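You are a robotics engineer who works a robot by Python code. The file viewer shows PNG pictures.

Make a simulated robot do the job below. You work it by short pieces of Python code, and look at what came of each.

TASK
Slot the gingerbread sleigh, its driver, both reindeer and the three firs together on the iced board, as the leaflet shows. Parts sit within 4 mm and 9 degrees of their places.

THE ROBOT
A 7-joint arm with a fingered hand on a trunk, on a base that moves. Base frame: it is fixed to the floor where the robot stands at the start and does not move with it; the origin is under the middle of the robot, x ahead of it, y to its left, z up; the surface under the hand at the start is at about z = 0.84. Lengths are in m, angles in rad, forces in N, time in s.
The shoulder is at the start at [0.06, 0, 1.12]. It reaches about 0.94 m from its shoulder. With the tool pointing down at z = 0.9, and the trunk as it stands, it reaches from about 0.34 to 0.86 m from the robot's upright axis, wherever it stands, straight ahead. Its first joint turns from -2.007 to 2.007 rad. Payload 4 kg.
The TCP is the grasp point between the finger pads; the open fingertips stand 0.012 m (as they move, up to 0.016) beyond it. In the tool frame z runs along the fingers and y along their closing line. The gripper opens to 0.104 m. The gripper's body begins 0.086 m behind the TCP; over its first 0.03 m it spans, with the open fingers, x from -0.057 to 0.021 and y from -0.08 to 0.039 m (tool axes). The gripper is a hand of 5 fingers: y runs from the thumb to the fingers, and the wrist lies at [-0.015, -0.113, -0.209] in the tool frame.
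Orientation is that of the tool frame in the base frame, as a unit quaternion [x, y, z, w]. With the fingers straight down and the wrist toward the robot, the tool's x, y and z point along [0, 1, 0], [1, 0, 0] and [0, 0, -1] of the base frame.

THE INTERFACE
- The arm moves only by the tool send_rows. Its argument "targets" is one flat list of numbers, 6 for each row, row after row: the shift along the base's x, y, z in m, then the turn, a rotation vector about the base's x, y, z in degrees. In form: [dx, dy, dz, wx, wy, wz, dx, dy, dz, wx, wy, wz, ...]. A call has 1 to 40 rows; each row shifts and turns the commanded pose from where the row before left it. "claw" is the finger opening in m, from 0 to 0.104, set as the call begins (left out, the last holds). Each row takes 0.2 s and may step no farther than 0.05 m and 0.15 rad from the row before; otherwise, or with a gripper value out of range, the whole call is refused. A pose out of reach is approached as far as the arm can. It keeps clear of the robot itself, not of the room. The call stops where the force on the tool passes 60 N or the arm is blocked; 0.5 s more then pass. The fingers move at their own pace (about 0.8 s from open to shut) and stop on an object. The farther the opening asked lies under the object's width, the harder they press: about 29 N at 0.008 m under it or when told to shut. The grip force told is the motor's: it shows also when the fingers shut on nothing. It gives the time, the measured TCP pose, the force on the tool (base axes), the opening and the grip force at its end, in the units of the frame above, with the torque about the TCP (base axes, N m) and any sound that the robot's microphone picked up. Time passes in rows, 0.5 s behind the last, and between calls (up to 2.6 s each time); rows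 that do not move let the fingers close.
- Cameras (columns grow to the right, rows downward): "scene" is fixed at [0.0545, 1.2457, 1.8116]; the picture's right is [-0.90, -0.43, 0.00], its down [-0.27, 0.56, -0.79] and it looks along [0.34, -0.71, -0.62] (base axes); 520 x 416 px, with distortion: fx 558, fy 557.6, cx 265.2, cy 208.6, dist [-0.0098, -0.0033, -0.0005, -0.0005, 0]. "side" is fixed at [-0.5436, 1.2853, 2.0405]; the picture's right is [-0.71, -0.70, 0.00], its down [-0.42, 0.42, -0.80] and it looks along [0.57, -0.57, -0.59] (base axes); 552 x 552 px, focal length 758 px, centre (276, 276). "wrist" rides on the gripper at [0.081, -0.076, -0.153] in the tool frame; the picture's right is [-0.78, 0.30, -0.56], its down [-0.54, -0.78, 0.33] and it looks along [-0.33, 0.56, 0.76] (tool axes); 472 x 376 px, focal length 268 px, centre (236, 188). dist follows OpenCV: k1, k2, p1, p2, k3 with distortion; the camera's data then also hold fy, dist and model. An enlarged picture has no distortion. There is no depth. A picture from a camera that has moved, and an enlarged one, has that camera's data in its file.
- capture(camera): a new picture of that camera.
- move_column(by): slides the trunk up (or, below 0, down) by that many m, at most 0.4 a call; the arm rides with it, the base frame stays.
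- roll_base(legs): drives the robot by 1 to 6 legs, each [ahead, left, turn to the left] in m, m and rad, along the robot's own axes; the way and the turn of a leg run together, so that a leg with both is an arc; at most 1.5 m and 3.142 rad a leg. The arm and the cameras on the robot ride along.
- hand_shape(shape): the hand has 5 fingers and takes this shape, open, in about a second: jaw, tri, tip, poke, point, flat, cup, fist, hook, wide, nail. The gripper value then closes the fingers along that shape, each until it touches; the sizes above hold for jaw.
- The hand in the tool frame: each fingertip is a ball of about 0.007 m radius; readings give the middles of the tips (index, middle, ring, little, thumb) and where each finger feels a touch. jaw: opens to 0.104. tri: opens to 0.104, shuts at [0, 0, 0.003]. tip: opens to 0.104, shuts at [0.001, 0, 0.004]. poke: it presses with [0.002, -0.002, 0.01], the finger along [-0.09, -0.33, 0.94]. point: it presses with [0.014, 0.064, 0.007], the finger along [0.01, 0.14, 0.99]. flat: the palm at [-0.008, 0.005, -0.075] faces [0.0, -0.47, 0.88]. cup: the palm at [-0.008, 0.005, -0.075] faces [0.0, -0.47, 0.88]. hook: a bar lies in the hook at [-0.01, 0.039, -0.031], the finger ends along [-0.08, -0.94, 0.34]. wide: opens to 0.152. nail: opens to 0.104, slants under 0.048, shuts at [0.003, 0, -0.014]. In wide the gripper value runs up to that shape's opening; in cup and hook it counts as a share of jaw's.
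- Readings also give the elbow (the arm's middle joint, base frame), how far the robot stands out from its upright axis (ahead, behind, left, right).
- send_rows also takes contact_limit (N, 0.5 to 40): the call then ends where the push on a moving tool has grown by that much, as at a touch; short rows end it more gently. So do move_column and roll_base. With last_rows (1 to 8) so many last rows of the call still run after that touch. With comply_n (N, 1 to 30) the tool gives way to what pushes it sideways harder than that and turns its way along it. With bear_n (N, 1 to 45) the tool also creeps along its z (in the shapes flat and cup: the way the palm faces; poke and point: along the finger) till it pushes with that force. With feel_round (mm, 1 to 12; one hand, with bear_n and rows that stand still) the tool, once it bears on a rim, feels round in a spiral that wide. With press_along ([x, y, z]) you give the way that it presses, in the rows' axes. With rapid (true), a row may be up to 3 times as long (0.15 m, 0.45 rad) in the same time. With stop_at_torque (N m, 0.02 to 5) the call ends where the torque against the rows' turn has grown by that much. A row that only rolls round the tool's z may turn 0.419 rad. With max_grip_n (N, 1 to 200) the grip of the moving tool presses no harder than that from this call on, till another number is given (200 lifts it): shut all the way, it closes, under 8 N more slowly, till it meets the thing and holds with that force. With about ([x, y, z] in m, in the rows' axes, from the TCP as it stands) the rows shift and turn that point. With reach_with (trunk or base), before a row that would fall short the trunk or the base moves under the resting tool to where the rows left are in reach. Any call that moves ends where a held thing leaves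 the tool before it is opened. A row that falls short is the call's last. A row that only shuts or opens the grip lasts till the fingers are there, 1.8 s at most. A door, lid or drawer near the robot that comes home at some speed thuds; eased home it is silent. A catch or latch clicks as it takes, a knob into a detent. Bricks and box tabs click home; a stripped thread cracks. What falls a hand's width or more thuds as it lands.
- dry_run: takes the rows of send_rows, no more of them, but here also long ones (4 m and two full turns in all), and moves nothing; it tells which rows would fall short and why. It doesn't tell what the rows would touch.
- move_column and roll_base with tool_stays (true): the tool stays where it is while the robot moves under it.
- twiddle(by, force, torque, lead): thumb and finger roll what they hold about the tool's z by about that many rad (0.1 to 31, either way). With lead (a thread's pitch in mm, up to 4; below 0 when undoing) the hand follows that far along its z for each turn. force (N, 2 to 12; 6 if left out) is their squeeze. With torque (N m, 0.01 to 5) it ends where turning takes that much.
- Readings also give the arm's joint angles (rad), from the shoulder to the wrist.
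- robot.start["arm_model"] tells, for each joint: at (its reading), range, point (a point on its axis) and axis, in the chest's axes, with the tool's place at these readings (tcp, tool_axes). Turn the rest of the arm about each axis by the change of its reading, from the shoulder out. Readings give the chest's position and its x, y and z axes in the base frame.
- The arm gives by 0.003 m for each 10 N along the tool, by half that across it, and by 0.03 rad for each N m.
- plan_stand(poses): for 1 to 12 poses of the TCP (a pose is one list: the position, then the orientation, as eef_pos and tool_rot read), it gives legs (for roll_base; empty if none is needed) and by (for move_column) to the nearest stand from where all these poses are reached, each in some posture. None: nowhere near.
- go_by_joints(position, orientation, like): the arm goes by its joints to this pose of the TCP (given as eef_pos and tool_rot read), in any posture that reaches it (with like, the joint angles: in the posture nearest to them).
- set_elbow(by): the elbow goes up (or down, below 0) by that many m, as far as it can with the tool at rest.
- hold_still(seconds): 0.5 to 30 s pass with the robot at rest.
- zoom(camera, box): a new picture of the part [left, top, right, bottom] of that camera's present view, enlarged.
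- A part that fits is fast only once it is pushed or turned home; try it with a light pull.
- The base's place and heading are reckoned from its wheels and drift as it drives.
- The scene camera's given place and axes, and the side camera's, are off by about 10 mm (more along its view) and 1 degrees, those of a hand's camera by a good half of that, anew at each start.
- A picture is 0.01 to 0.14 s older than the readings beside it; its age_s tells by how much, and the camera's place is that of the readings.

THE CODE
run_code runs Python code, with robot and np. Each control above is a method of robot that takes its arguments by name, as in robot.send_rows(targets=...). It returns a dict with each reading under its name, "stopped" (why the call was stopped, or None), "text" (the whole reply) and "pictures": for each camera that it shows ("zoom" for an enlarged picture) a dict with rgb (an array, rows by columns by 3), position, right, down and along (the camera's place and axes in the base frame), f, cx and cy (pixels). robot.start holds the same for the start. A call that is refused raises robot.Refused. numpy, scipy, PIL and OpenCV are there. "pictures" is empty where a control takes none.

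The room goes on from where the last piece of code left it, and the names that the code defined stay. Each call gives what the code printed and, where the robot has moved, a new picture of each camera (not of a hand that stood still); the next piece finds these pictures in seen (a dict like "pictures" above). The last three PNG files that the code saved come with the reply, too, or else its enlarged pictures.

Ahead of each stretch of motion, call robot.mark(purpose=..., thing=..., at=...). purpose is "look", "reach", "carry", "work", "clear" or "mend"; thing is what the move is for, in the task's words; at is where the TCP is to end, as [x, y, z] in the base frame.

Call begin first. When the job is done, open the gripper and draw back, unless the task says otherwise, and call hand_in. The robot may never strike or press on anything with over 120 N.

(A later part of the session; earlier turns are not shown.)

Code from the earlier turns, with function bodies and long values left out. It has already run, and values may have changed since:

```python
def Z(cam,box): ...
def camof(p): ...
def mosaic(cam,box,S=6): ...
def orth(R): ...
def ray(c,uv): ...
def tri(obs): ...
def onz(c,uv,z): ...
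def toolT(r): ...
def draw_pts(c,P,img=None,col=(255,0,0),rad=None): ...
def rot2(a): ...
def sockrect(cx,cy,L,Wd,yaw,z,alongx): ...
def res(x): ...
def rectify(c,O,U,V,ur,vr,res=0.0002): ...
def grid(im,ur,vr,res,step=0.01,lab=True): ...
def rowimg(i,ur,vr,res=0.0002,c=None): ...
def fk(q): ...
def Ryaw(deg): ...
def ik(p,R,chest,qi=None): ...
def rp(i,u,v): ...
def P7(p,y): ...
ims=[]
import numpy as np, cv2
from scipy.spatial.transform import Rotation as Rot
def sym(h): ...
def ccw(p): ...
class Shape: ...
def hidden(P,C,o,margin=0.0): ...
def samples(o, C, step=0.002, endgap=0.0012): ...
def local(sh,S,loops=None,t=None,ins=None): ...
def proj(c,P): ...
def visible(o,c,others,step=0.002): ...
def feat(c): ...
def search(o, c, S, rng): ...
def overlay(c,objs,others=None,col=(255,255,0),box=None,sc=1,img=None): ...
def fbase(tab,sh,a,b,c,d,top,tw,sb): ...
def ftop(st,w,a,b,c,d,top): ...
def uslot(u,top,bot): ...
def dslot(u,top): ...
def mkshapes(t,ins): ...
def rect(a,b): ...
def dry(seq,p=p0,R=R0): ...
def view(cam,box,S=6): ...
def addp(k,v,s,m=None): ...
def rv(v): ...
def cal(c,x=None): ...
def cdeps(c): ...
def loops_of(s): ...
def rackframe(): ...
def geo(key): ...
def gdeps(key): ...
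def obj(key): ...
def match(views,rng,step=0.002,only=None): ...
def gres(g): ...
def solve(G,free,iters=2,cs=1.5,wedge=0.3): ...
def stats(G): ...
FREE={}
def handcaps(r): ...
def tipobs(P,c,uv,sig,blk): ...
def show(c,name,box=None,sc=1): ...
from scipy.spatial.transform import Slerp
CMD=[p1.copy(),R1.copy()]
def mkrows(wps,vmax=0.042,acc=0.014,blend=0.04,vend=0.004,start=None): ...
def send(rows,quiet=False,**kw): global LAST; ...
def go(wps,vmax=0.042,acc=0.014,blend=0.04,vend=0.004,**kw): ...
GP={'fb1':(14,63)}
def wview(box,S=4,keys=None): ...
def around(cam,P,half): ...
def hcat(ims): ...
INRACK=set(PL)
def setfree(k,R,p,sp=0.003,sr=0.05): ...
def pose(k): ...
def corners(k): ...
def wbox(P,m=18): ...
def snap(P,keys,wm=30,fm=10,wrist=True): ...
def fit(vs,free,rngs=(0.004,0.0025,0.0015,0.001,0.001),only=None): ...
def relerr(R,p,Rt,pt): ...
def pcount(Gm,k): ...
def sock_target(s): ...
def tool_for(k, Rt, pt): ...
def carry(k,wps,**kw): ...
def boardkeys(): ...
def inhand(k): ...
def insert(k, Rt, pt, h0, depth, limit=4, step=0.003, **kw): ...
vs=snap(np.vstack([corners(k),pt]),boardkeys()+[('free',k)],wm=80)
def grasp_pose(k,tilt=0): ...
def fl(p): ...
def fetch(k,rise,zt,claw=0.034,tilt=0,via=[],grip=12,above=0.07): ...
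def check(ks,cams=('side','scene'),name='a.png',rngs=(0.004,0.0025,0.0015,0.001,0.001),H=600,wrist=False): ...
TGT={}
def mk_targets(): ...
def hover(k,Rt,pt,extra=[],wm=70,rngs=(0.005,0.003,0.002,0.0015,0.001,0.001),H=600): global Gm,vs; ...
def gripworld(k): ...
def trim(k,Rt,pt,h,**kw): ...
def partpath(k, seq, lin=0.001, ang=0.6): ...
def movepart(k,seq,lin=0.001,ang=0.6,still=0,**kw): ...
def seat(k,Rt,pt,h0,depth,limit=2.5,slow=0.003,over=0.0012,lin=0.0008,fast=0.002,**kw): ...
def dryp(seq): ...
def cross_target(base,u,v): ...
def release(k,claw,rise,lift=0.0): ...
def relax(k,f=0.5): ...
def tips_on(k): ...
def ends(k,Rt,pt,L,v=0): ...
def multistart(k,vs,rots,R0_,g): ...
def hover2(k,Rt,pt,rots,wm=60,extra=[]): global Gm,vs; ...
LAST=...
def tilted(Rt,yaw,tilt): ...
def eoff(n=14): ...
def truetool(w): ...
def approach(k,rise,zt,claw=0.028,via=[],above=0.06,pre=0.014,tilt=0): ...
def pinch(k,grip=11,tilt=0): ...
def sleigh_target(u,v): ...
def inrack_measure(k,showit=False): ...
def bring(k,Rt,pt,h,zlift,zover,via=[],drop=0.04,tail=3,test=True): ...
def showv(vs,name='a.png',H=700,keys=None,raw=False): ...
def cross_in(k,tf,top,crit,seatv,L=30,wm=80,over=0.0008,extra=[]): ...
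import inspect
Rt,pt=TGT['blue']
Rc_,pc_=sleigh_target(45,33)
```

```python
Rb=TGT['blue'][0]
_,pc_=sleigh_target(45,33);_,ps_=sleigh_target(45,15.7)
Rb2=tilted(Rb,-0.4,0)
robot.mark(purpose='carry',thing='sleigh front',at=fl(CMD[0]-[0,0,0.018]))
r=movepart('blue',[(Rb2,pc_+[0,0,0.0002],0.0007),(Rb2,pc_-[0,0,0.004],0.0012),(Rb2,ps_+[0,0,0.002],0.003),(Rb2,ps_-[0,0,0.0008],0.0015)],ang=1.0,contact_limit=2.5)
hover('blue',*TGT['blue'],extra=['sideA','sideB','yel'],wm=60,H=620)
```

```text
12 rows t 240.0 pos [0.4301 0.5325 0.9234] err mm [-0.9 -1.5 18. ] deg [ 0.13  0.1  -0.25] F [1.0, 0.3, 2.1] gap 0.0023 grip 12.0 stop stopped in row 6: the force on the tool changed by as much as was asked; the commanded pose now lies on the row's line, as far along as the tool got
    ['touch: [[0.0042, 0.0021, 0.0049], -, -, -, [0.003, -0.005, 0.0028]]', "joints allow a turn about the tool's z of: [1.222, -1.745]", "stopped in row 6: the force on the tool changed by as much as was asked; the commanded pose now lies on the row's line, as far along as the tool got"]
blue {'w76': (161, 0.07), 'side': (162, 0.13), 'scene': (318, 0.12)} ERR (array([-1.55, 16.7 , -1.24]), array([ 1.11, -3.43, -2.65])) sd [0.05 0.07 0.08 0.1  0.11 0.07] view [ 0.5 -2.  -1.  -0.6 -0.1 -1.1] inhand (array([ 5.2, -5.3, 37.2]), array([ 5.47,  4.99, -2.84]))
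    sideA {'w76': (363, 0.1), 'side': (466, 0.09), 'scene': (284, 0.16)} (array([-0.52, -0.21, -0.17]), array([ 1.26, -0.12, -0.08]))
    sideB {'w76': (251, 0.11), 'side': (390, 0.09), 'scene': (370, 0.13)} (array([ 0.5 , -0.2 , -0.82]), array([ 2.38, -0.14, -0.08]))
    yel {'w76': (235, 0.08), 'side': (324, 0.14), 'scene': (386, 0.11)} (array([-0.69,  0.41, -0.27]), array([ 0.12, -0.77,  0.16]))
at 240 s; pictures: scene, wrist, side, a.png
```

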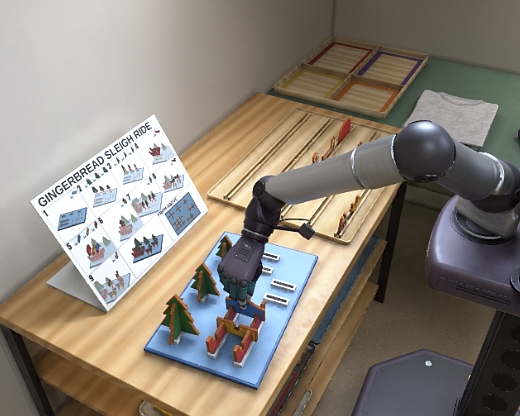

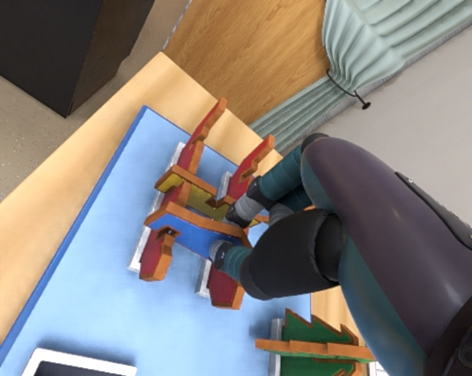

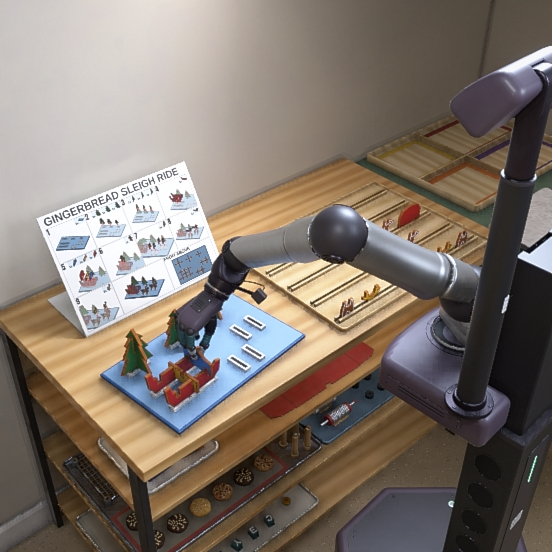

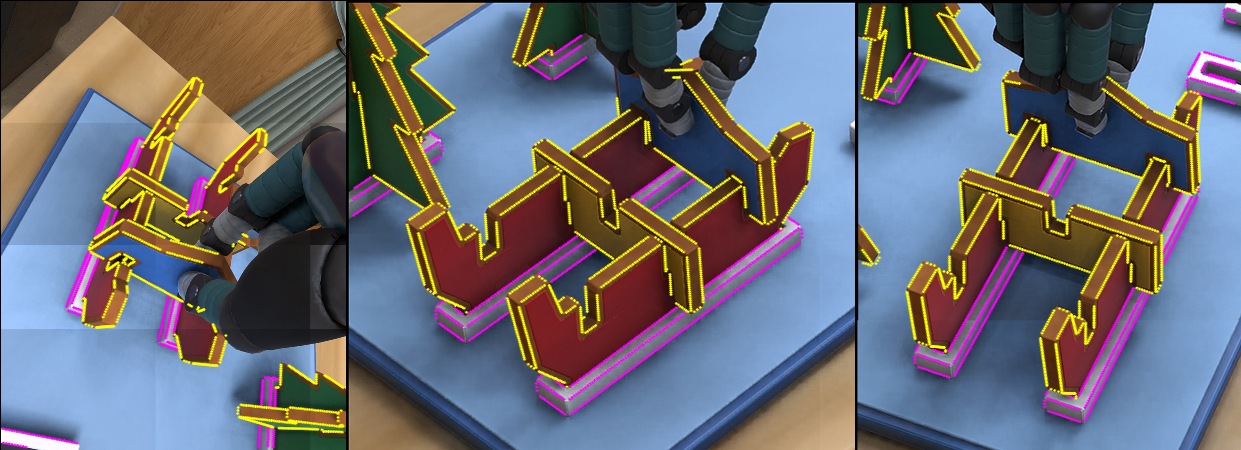

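```python
np.set_printoptions(suppress=True,linewidth=200)
for k in ['blue','sideA','yel','red','drv']:
    o=obj(('free',k)) if k in FREE else obj(('rack',k))
    print(k,np.round(o['sh'].loops[0]*1000,1).tolist())
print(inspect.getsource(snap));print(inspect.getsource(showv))
P=corners('blue')
from PIL import Image
ims=[Image.fromarray(v['rgb']) for v in vs]
print([i.size for i in ims])
for i,im in enumerate(ims): im.save(f'raw{i}.png')
```

```text
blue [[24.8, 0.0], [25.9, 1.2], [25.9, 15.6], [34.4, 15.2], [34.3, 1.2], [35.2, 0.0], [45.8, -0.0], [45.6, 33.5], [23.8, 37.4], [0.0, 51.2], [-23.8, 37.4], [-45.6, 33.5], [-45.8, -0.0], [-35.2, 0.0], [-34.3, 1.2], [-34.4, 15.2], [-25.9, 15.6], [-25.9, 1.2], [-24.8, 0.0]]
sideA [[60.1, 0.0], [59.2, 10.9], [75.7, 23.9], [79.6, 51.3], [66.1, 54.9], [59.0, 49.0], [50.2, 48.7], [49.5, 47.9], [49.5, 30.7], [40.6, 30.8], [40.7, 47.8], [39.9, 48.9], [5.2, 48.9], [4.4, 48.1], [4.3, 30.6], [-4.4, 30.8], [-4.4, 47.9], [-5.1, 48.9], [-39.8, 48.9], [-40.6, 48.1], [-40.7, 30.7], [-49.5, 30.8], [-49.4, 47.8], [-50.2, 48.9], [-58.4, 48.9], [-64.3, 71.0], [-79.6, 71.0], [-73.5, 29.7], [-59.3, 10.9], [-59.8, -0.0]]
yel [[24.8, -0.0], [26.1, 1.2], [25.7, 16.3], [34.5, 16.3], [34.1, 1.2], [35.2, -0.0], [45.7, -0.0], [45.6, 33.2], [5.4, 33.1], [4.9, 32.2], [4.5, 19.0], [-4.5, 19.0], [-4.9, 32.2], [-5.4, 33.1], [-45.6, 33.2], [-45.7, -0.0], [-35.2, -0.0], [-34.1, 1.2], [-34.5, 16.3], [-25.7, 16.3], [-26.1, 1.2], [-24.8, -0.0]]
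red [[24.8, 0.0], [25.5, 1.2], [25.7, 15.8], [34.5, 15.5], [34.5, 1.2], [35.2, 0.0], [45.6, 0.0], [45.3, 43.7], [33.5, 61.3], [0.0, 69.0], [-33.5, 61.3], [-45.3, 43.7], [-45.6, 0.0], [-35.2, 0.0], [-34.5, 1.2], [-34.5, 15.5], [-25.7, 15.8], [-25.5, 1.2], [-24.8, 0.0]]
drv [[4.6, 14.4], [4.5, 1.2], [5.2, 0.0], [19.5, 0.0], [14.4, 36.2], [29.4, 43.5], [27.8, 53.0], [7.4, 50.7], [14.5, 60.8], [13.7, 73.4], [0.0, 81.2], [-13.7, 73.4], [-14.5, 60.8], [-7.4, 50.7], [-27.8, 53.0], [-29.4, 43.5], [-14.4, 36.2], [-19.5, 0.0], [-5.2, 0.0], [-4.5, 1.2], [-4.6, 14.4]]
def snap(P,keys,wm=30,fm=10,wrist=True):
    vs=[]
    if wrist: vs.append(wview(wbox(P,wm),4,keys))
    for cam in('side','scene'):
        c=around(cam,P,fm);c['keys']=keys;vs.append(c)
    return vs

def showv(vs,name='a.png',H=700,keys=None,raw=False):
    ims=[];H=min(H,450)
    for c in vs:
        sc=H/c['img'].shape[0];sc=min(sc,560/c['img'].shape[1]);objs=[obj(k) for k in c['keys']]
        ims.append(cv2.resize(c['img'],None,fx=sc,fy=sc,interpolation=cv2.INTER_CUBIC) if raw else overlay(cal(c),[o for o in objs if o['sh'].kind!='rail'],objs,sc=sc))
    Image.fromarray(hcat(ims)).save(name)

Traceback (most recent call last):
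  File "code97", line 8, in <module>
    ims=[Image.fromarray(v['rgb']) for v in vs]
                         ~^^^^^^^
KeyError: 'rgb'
at 240 s; pictures: none, as the robot has not moved
```

```python
Rb=TGT['blue'][0]
_,pc_=sleigh_target(45,33)
print(relerr(*pose('blue'),Rb,pc_));ends('blue',Rb,pc_,30,15.4)
pc_=np.r_[TGT['blue'][1][:2],pc_[2]]+Rb[:,0]*0.0002
robot.mark(purpose='mend',thing='sleigh front',at=fl(CMD[0]+[0.001,-0.001,-0.017]))
r=movepart('blue',[(tilted(Rb,0.6,-0.8),pc_+[0,0,-0.0003],0.0005)],ang=1.0,still=1,contact_limit=3)
hover('blue',Rb,pc_,extra=['sideA','sideB','yel'],wm=60,H=620);ends('blue',Rb,pc_,30,15.4)
```

```text
(array([-0.9 , -0.31, -1.27]), array([ 1.11, -3.43, -2.65]))
ends [[-30.11, 16.48, -2.74], [29.72, 13.67, 0.83]]
6 rows t 241.8 pos [0.4307 0.5319 0.922 ] err mm [ 0.1 -0.3 -1.5] deg [ 0.03  0.34 -0.02] F [0.1, -0.9, -0.5] gap 0.0023 grip 12.3 stop None
    ['touch: [[0.0035, 0.0023, 0.0042], -, -, -, [0.0039, -0.0047, 0.0026]]', "joints allow a turn about the tool's z of: [1.222, -1.745]"]
blue {'w77': (167, 0.08), 'side': (169, 0.12), 'scene': (282, 0.11)} ERR (array([ 0.88, -1.24,  0.58]), array([ 0.43, -1.  ,  1.61])) sd [0.05 0.08 0.08 0.11 0.11 0.07] view [-0.  -1.4 -0.7 -0.8 -0.3  0.6] inhand (array([ 4.3, -5.9, 38.1]), array([ 5.05,  2.51, -1.34]))
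    sideA {'w77': (389, 0.1), 'side': (478, 0.09), 'scene': (417, 0.14)} (array([-0.47, -0.29, -0.22]), array([ 0.13, -0.18, -0.09]))
    sideB {'w77': (191, 0.11), 'side': (401, 0.09), 'scene': (342, 0.12)} (array([ 0.54, -0.4 , -0.9 ]), array([ 0.23, -0.11, -0.08]))
    yel {'w77': (242, 0.08), 'side': (321, 0.14), 'scene': (382, 0.11)} (array([ 0.36,  0.24, -0.22]), array([ 0.09, -0.73,  0.03]))
ends [[-29.54, 13.31, 0.16], [30.43, 15.0, 1.21]]
at 242 s; pictures: scene, wrist, side, a.png
```

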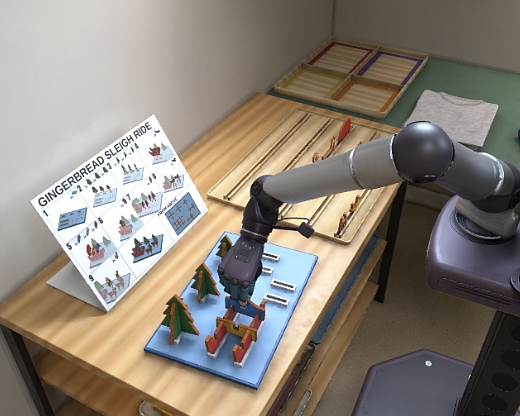

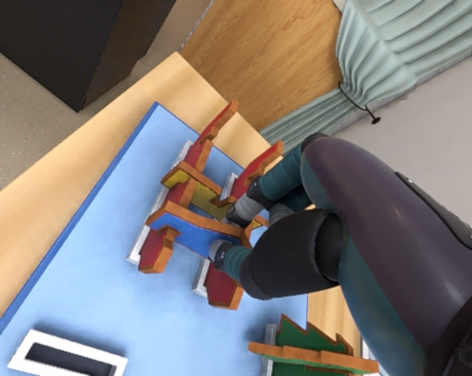

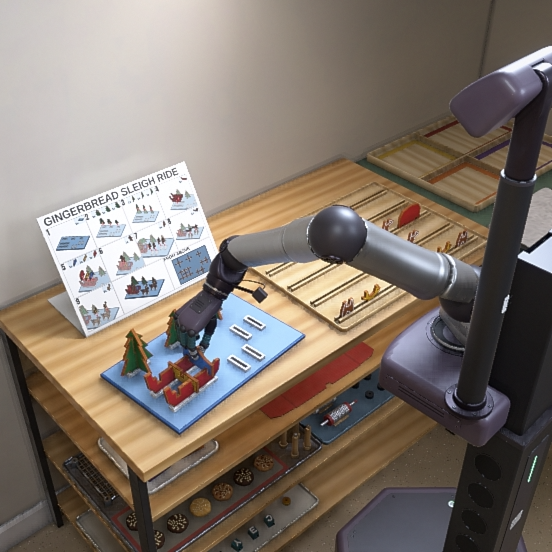

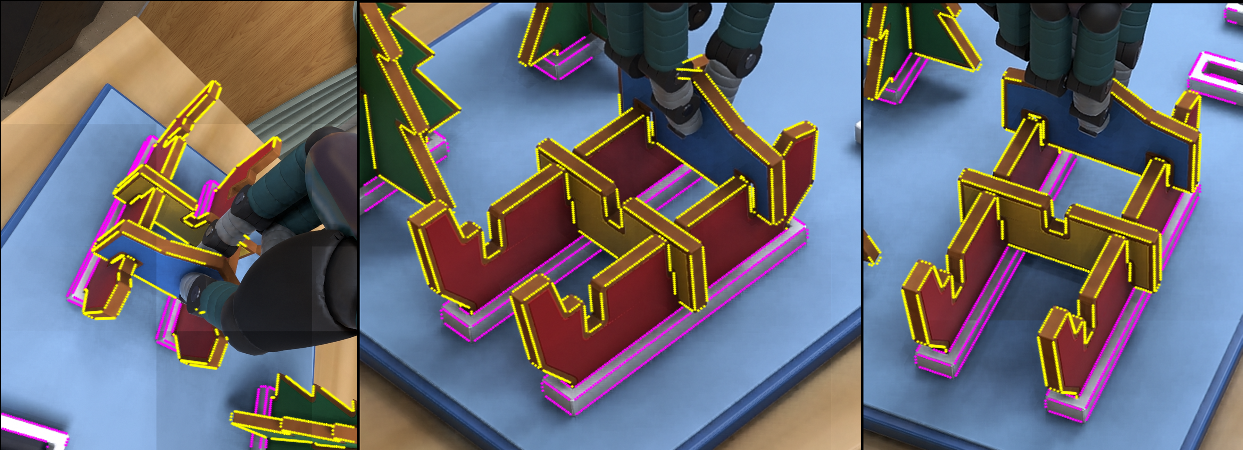

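```python
_,ps_=sleigh_target(45,15.4);ps_=np.r_[pc_[:2],ps_[2]]+Rb[:,2]*0.0002+Rb[:,0]*0.0002
pm_=np.r_[ps_[:2],pc_[2]]
Rb2=tilted(Rb,-0.4,0.3)
robot.mark(purpose='carry',thing='sleigh front',at=fl(CMD[0]-[0,0,0.017]))
r=movepart('blue',[(Rb2,pm_-[0,0,0.0025],0.0007),(Rb2,pm_-[0,0,0.006],0.0012),(Rb2,ps_+[0,0,0.002],0.003),(Rb2,ps_-[0,0,0.0006],0.0015)],ang=1.0,contact_limit=2.5)
hover('blue',*TGT['blue'],extra=['sideA','sideB','yel'],wm=60,H=620)
```

```text
12 rows t 244.7 pos [0.4317 0.5319 0.9071] err mm [ 1.  -1.   0.8] deg [-0.07  0.05 -0.02] F [0.4, 0.1, 1.9] gap 0.0023 grip 12.5 stop None
    ['touch: [[0.0037, 0.002, 0.0034], -, -, -, [0.0039, -0.0052, 0.0035]]', "joints allow a turn about the tool's z of: [1.222, -1.745]"]
blue {'w78': (161, 0.06), 'side': (150, 0.11), 'scene': (227, 0.09)} ERR (array([0.17, 0.1 , 0.34]), array([-0.07, -0.93,  0.12])) sd [0.05 0.1  0.08 0.13 0.12 0.08] view [ 0.8 -1.5 -2.2 -0.4 -1.2 -0. ] inhand (array([ 4.5, -5.9, 36.7]), array([ 5.13,  2.67, -0.8 ]))
    sideA {'w78': (403, 0.09), 'side': (492, 0.1), 'scene': (402, 0.14)} (array([-0.44, -0.16, -0.32]), array([ 0.22,  0.1 , -0.03]))
    sideB {'w78': (188, 0.12), 'side': (377, 0.09), 'scene': (349, 0.11)} (array([ 0.53, -0.33, -0.82]), array([ 0.28, -0.16, -0.07]))
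    yel {'w78': (210, 0.07), 'side': (316, 0.15), 'scene': (380, 0.1)} (array([ 0.31,  0.24, -0.22]), array([ 0.11, -0.73, -0.06]))
at 245 s; pictures: scene, wrist, side, a.png
```

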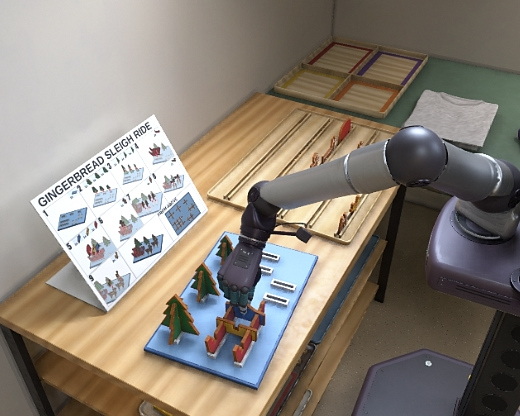

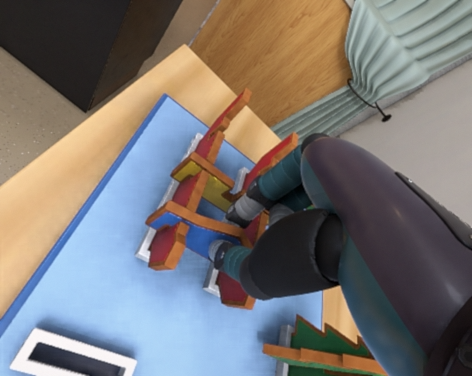

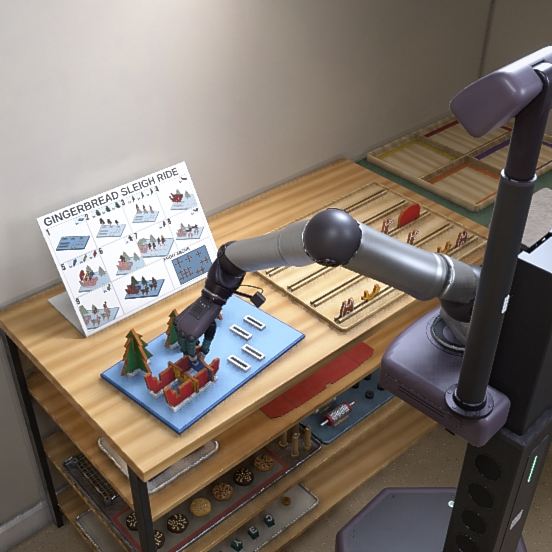

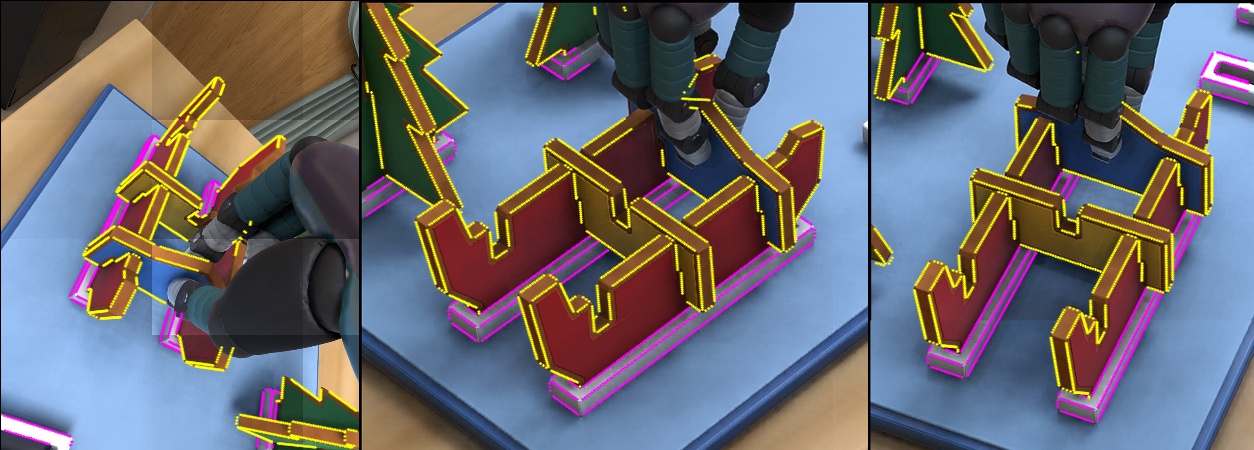

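```python
for k in INRACK:
    o=obj(('rack',k));print(k,np.round(o['p'],4),np.round(o['R'][:,0],3),np.round(o['R'][:,1],3))
print(grasp_pose('red'),TGT['red'])
print({s:np.round(sock_target(s)[1],4) for s in ['L1','L2','L3','L4']})
```

```text
legD [ 0.3097 -0.3307  0.8441] [-0.063 -0.998  0.   ] [ 0. -0.  1.]
red [ 0.4811 -0.3164  0.8441] [-0.063 -0.998 -0.   ] [-0.  0.  1.]
bodyB [ 0.4042 -0.184   0.8441] [-0.063 -0.998  0.   ] [-0.  0.  1.]
antB [ 0.3151 -0.2458  0.8441] [-0.063 -0.998  0.   ] [-0.  0.  1.]
legC [ 0.3205 -0.1609  0.8441] [-0.063 -0.998 -0.   ] [ 0. -0.  1.]
antA [0.3333 0.0438 0.8441] [-0.063 -0.998 -0.   ] [ 0.002 -0.     1.   ]
bodyA [ 0.4896 -0.1806  0.8441] [-0.063 -0.998 -0.   ] [-0.001  0.     1.   ]
legB [0.3388 0.1287 0.8441] [-0.063 -0.998 -0.   ] [-0.  0.  1.]
legA [ 0.4105 -0.0851  0.8441] [-0.063 -0.998  0.   ] [-0.  0.  1.]
drv [ 0.4965 -0.0758  0.8441] [-0.063 -0.998  0.   ] [-0.003  0.     1.   ]
(array([ 0.4822, -0.3174,  0.8995]), array([[ 0.1377,  0.9867,  0.0867],
       [ 0.9905, -0.1375, -0.0088],
       [ 0.0033,  0.0871, -0.9962]])) (array([[ 0.9984,  0.    ,  0.0564],
       [ 0.0564,  0.    , -0.9984],
       [ 0.    ,  1.    ,  0.    ]]), array([0.4228, 0.6204, 0.869 ]))
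{'L1': array([0.3926, 0.4423, 0.8623]), 'L2': array([0.3953, 0.3944, 0.8623]), 'L3': array([0.467 , 0.3663, 0.8623]), 'L4': array([0.4697, 0.3183, 0.8623])}
at 245 s; pictures: none, as the robot has not moved
```

```python
release('blue',0.022,0.05)
approach('red',0.05,0.99)
check(['sideA','sideB','yel','blue'])
```

```text
1 rows t 246.2 pos [0.4306 0.5319 0.9055] err mm [-0.1 -1.  -0.8] deg [-0.19  0.16 -0.02] F [0.1, 0.2, -0.1] gap 0.0229 grip 0.1 stop None
    ['mean force: [0.14, -0.2, 0.9]', "joints allow a turn about the tool's z of: [1.222, -1.745]"]
27 rows t 252.9 pos [ 0.4818 -0.3186  0.914 ] err mm [-0. -2. -0.] deg [0.07 0.05 0.3 ] F [-0.2, -0.4, 0.4] gap 0.0295 grip 0.1 stop None
    ["joints allow a turn about the tool's z of: [2.618, -0.873]"]
sideA {'side': (487, 0.1), 'scene': (407, 0.15)} (array([-0.38, -0.21, -0.44]), array([ 0.24,  0.13, -0.02]))
sideB {'side': (472, 0.08), 'scene': (450, 0.11)} (array([ 0.51, -0.23, -0.72]), array([ 0.22, -0.17, -0.01]))
yel {'side': (328, 0.13), 'scene': (383, 0.12)} (array([ 0.46,  0.16, -0.17]), array([ 0.19, -0.7 ,  0.05]))
blue {'side': (239, 0.12), 'scene': (321, 0.08)} (array([0.17, 0.07, 0.28]), array([ 0.2 , -1.06, -0.06]))
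at 253 s; pictures: scene, wrist, side, a.png
```

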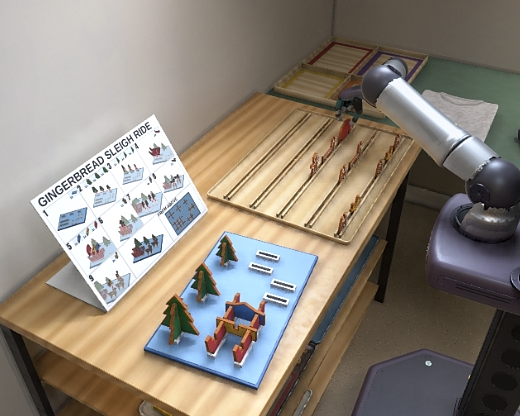

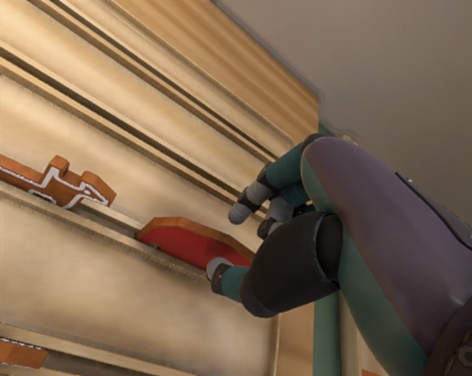

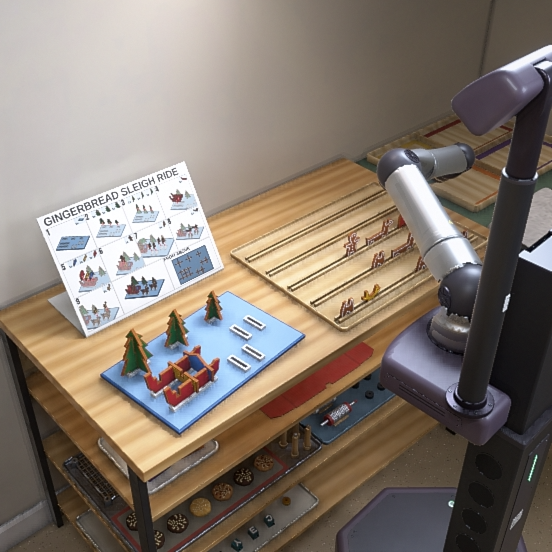

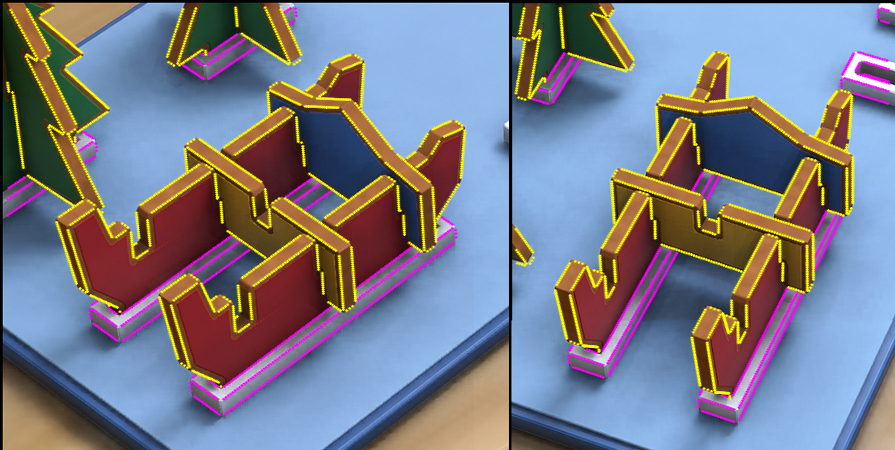

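```python
pinch('red',11.5)
inrack_measure('red',True);tips_on('red')
```

```text
to go [  1.1   1.4 -13.6] by reading [  0.4   1.2 -14.5] {'w79': (315, 0.07)}
3 rows t 254.0 pos [ 0.4825 -0.3156  0.899 ] err mm [-0.5 -0.4 -1.4] deg [0.07 0.05 0.3 ] F [-0.2, 0.0, 0.2] gap 0.0295 grip 0.1 stop None
    ["joints allow a turn about the tool's z of: [2.618, -0.873]"]
1 rows t 255.8 pos [ 0.4822 -0.3156  0.8986] err mm [-0.8 -0.4 -1.8] deg [0.07 0.05 0.3 ] F [-0.5, 0.0, -0.2] gap 0.0063 grip 11.2 stop None
    ['mean force: [0.08, -0.11, -0.03]', 'touch: [[0.0016, 0.0033, 0.003], -, -, -, [0.0008, -0.0048, 0.0027]]', "joints allow a turn about the tool's z of: [2.618, -0.873]"]
at rack {'w80': (172, 0.04), 'side': (80, 0.15), 'scene': (242, 0.25)} (array([-0.47,  0.12, -0.22]), array([-2.04,  0.37,  0.32])) (array([-1.1, -6.4, 55.9]), array([ 7.  , -0.38, -4.69]))
tips in part frame [[-0.8 52.6 -6.5]
 [-0.9 51.4  9.5]] [0.0013, 0.0072, 0.0027] [0.0001, -0.0087, 0.002] ['touch: [[0.0016, 0.0033, 0.003], -, -, -, [0.0008, -0.0048, 0.0027]]']
touch [[-1.4 51.8 -2.7]
 [-1.3 51.2  5.5]]
at 256 s; pictures: scene, wrist, side, b.png
```

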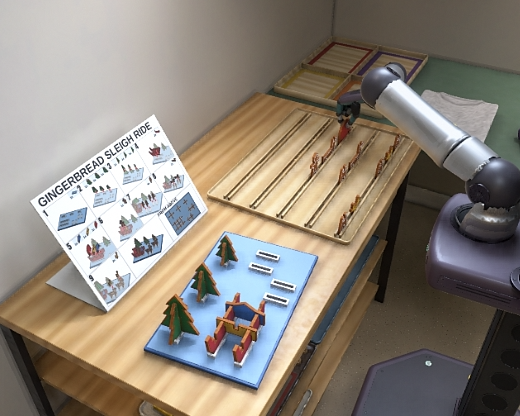

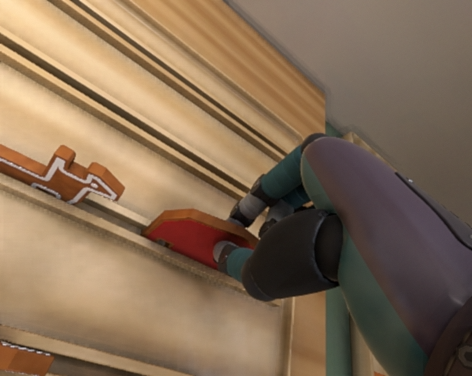

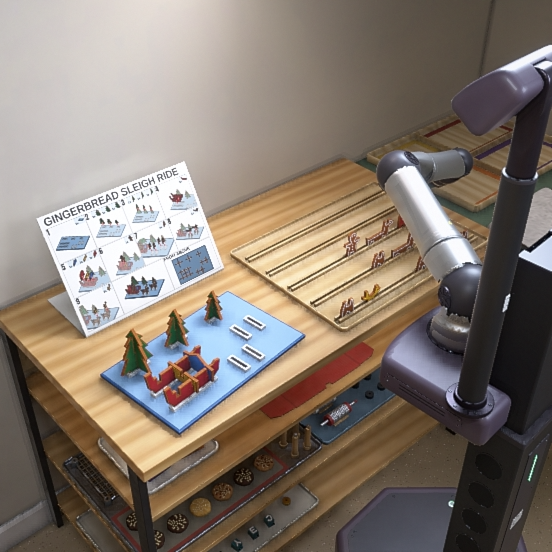

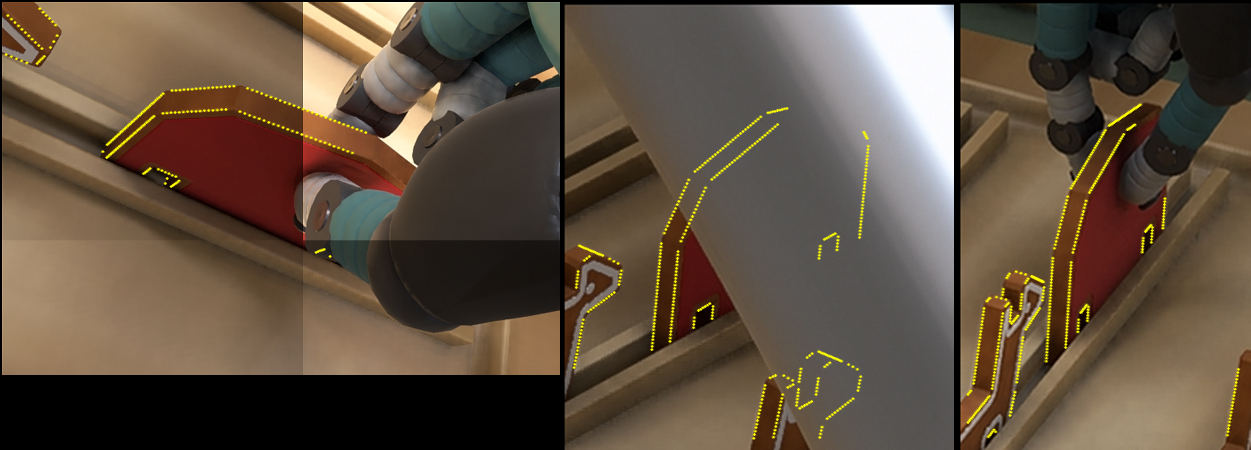

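```python
def sleigh_nom(u,v):
    R,p=sleigh_target(u,v);return TGT['red'][0],p
Rt,pt=sleigh_nom(-45,48.9)
relax('red',0.5)
tp,tR=tool_for('red',Rt,pt)
mid=Slerp([0,1],Rot.from_matrix([CMD[1],tR]))(0.6).as_matrix()
bring('red',Rt,pt,0.004,0.115,0.05,via=[(np.array([0.42,0.2,1.02]),mid,0.2)])
hover2('red',Rt,pt,[(0,0,0),(0,4,0),(0,-4,0)],wm=70);ends('red',Rt,pt,30)
```

```text
32 rows t 263.3 pos [0.4243 0.6197 0.9612] err mm [ 1.1 -0.4 -0. ] deg [ 0.09  0.05 -0.1 ] F [-0.7, -0.2, -0.2] gap 0.0051 grip 10.8 stop None
    ['touch: [[0.0021, 0.0035, 0.0034], -, -, -, [0.001, -0.0045, 0.0027]]', "joints allow a turn about the tool's z of: [3.142, -1.571]"]
best (np.int64(973), (0, 4, 0)) {'w81': (251, 0.08), 'side': (397, 0.12), 'scene': (419, 0.15)}
ERR (array([-0.7 ,  3.72,  1.37]), array([-0.62,  5.76, -0.63])) inhand (array([ 0.1, -7. , 55.1]), array([  6.66,   0.56, -10.22]))
ends [[-30.54, 4.07, 4.38], [29.15, 3.38, -1.64]]
at 263 s; pictures: scene, wrist, side, a.png
```

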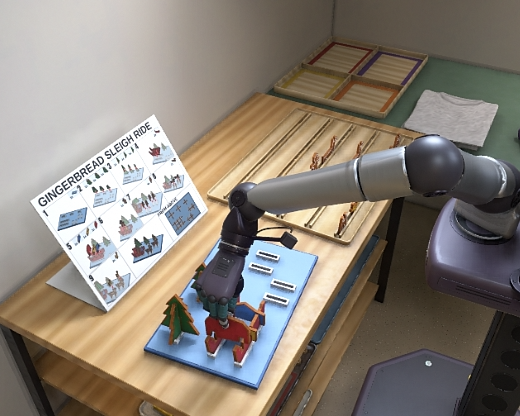

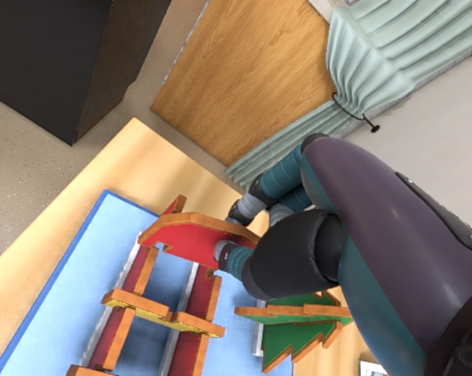

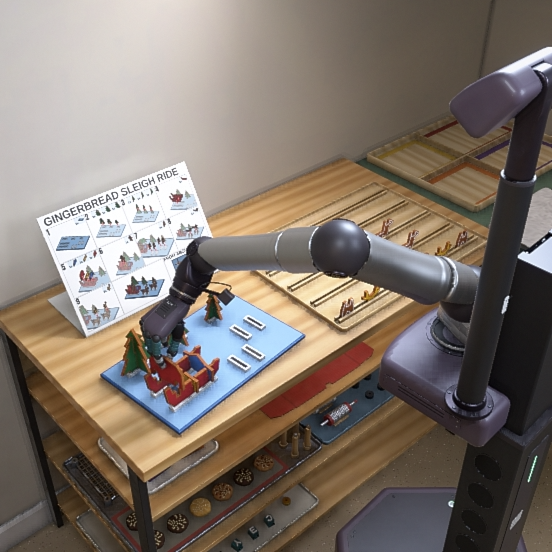

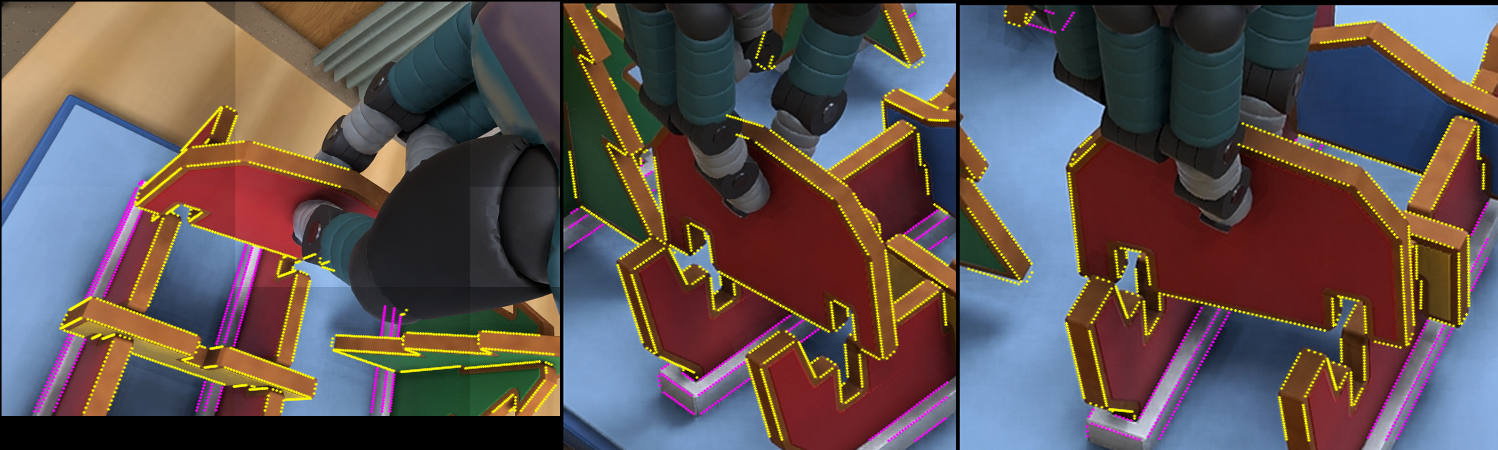

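```python
Rc_,pc_=sleigh_nom(-45,33.4)
Ry=tilted(Rt,1.2,0)
r=movepart('red',[(Ry,pt+[0,0,0.0018],0.0013),(Ry,pc_+[0,0,0.0018],0.0028)],ang=1.3,still=1,contact_limit=2.5)
hover('red',Rc_,pc_,extra=['sideA','sideB'],wm=60);ends('red',Rc_,pc_,30,15.6)
```

```text
11 rows t 265.8 pos [0.4229 0.6199 0.9446] err mm [-0.5 -1.   0.8] deg [-0.02 -0.05  0.06] F [0.1, -0.1, 0.5] gap 0.0045 grip 11.9 stop None
    ['touch: [[0.0034, 0.0031, 0.0033], -, -, -, [0.0021, -0.0045, 0.0026]]', "joints allow a turn about the tool's z of: [3.316, -1.745]"]
red {'w82': (225, 0.07), 'side': (319, 0.12), 'scene': (337, 0.12)} ERR (array([-1.41,  1.85,  0.03]), array([ 0.49, -0.75, -0.34])) sd [0.05 0.04 0.06 0.05 0.1  0.05] view [ 1.6 -1.2 -1.5 -0.1  0.3  1. ] inhand (array([ 1.4, -7.2, 55. ]), array([ 6.2 ,  0.82, -8.25]))
    sideA {'w82': (271, 0.09), 'side': (436, 0.1), 'scene': (326, 0.14)} (array([-0.42, -0.2 , -0.43]), array([ 0.25,  0.15, -0.02]))
    sideB {'w82': (152, 0.04), 'side': (336, 0.09), 'scene': (194, 0.14)} (array([ 0.43, -0.25, -0.81]), array([ 0.29, -0.17, -0.06]))
ends [[-31.31, 17.63, -0.22], [28.68, 17.27, 0.56]]
at 266 s; pictures: scene, wrist, side, a.png
```

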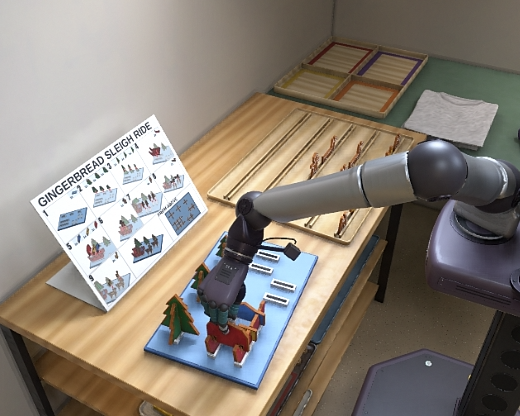

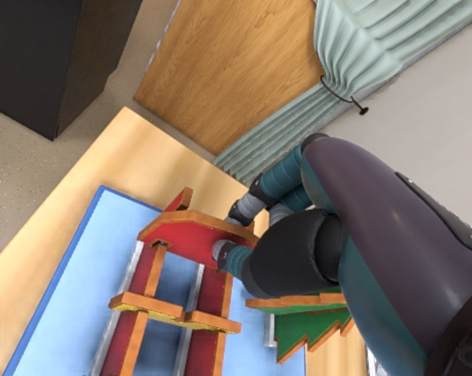

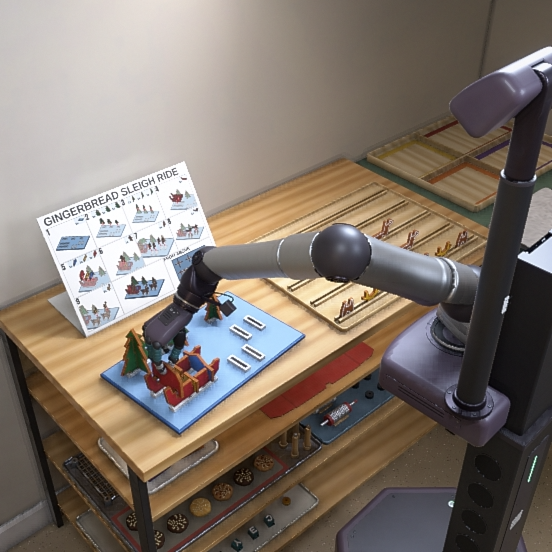

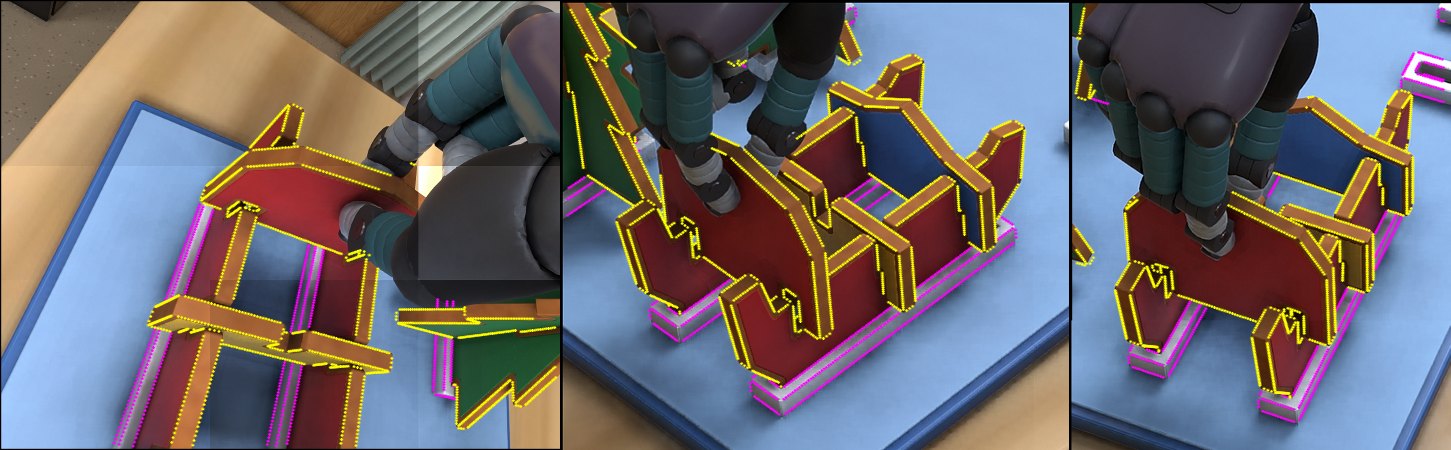

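```python
_,ps_=sleigh_nom(-45,15.2)
Ry=tilted(Rt,0.0,0)
r=movepart('red',[(Ry,pc_+[0,0,0.0005],0.001),(Ry,pc_-[0,0,0.004],0.0012),(Ry,ps_+[0,0,0.002],0.003),(Ry,ps_-[0,0,0.0006],0.0015)],ang=1.0,contact_limit=2.5)
hover('red',*TGT['red'],extra=['sideA','sideB'],wm=60)
```

```text
13 rows t 268.7 pos [0.4244 0.62   0.9243] err mm [-0.1 -1.5  1.1] deg [-0.26  0.08  0.1 ] F [-0.4, 0.0, 1.2] gap 0.0048 grip 11.5 stop None
    ['touch: [[0.0027, 0.0031, 0.0024], -, -, -, [0.0028, -0.0041, 0.0034]]', "joints allow a turn about the tool's z of: [1.047, -1.745]"]
red {'w83': (221, 0.08), 'side': (247, 0.13), 'scene': (271, 0.11)} ERR (array([0.43, 0.12, 0.2 ]), array([-0.21, -1.5 ,  0.39])) sd [0.05 0.05 0.06 0.05 0.12 0.06] view [ 1.1 -0.6 -1.4 -0.5 -0.1  1.5] inhand (array([ 1.5, -7.3, 53.6]), array([ 6.4 ,  0.34, -6.78]))
    sideA {'w83': (288, 0.08), 'side': (440, 0.11), 'scene': (350, 0.15)} (array([-0.44, -0.21, -0.36]), array([ 0.14,  0.12, -0.02]))
    sideB {'w83': (122, 0.05), 'side': (295, 0.1), 'scene': (183, 0.12)} (array([ 0.45, -0.25, -0.7 ]), array([ 0.14, -0.15, -0.07]))
at 269 s; pictures: scene, wrist, side, a.png
```

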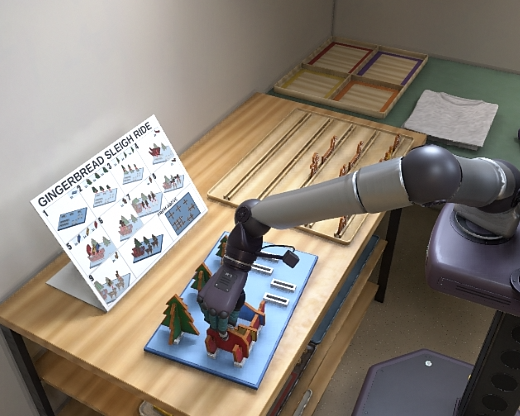

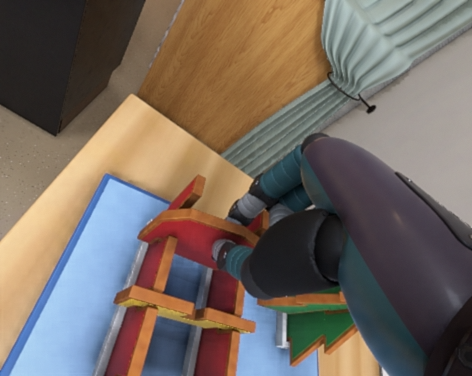

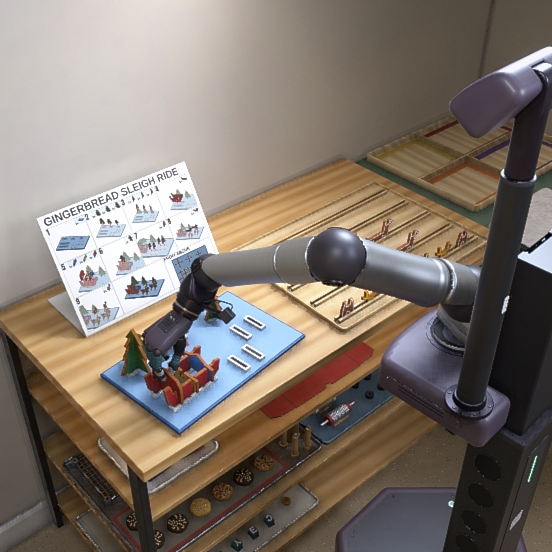

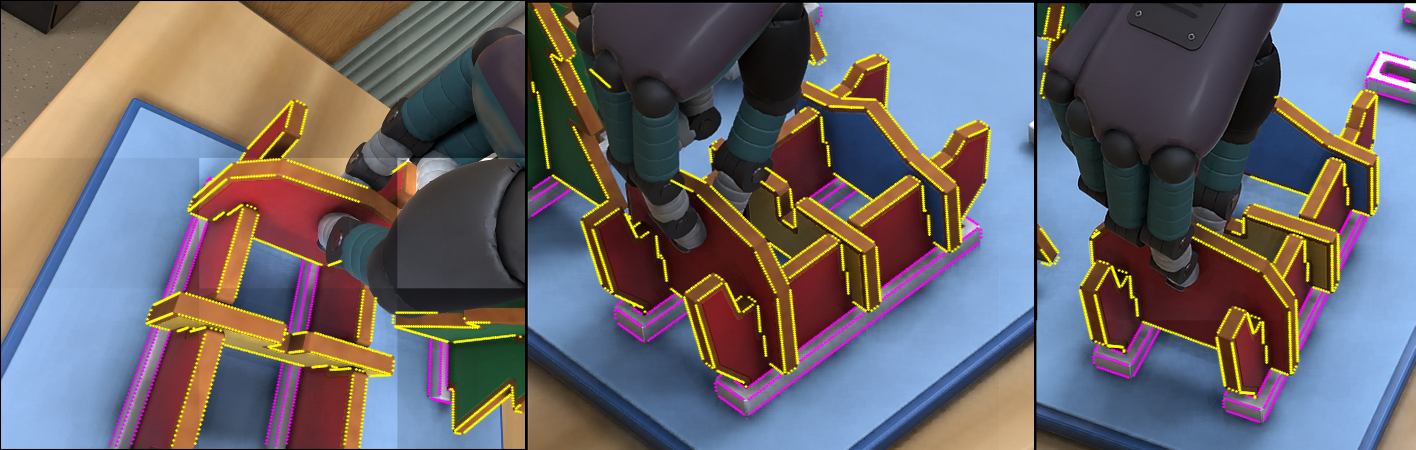

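```python
GP['drv']=(0,63.5)
def drv_target(v):
    R,p=pose('yel');return TGT['sideA'][0],p+R@np.array([0,v,0])/1000
TGT['drv']=drv_target(4.6);print(TGT['drv'])
release('red',0.022,0.05)
approach('drv',0.05,1.0)
check(['sideA','sideB','yel','blue','red'])
```

```text
(array([[ 0.0564,  0.    , -0.9984],
       [-0.9984,  0.    , -0.0564],
       [ 0.    ,  1.    ,  0.    ]]), array([0.4258, 0.5756, 0.8738]))
1 rows t 270.1 pos [0.4242 0.6219 0.9235] err mm [-0.3  0.4  0.3] deg [-0.26  0.09 -0.02] F [0.2, 0.8, -0.3] gap 0.0235 grip 0.0 stop None
    ['mean force: [-0.13, 0.09, 0.59]', "joints allow a turn about the tool's z of: [1.047, -1.745]"]
24 rows t 275.8 pos [ 0.4973 -0.0763  0.9255] err mm [-0.1 -0.3  0.2] deg [ 0.06 -0.11  0.3 ] F [-0.5, 0.4, -0.2] gap 0.025 grip 0.1 stop None
    ["joints allow a turn about the tool's z of: [0.698, -2.967]"]
sideA {'side': (443, 0.09), 'scene': (345, 0.16)} (array([-0.47, -0.17, -0.39]), array([ 0.24,  0.1 , -0.03]))
sideB {'side': (386, 0.09), 'scene': (367, 0.12)} (array([ 0.49, -0.19, -0.75]), array([ 0.28, -0.16, -0.02]))
yel {'side': (302, 0.11), 'scene': (304, 0.1)} (array([ 0.52,  0.21, -0.19]), array([ 0.16, -0.68,  0.16]))
blue {'side': (237, 0.11), 'scene': (320, 0.09)} (array([0.16, 0.09, 0.21]), array([ 0.26, -1.08, -0.06]))
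red {'side': (344, 0.1), 'scene': (363, 0.11)} (array([0.34, 0.44, 0.03]), array([ 0.09, -1.48,  0.29]))
at 276 s; pictures: scene, wrist, side, a.png
```

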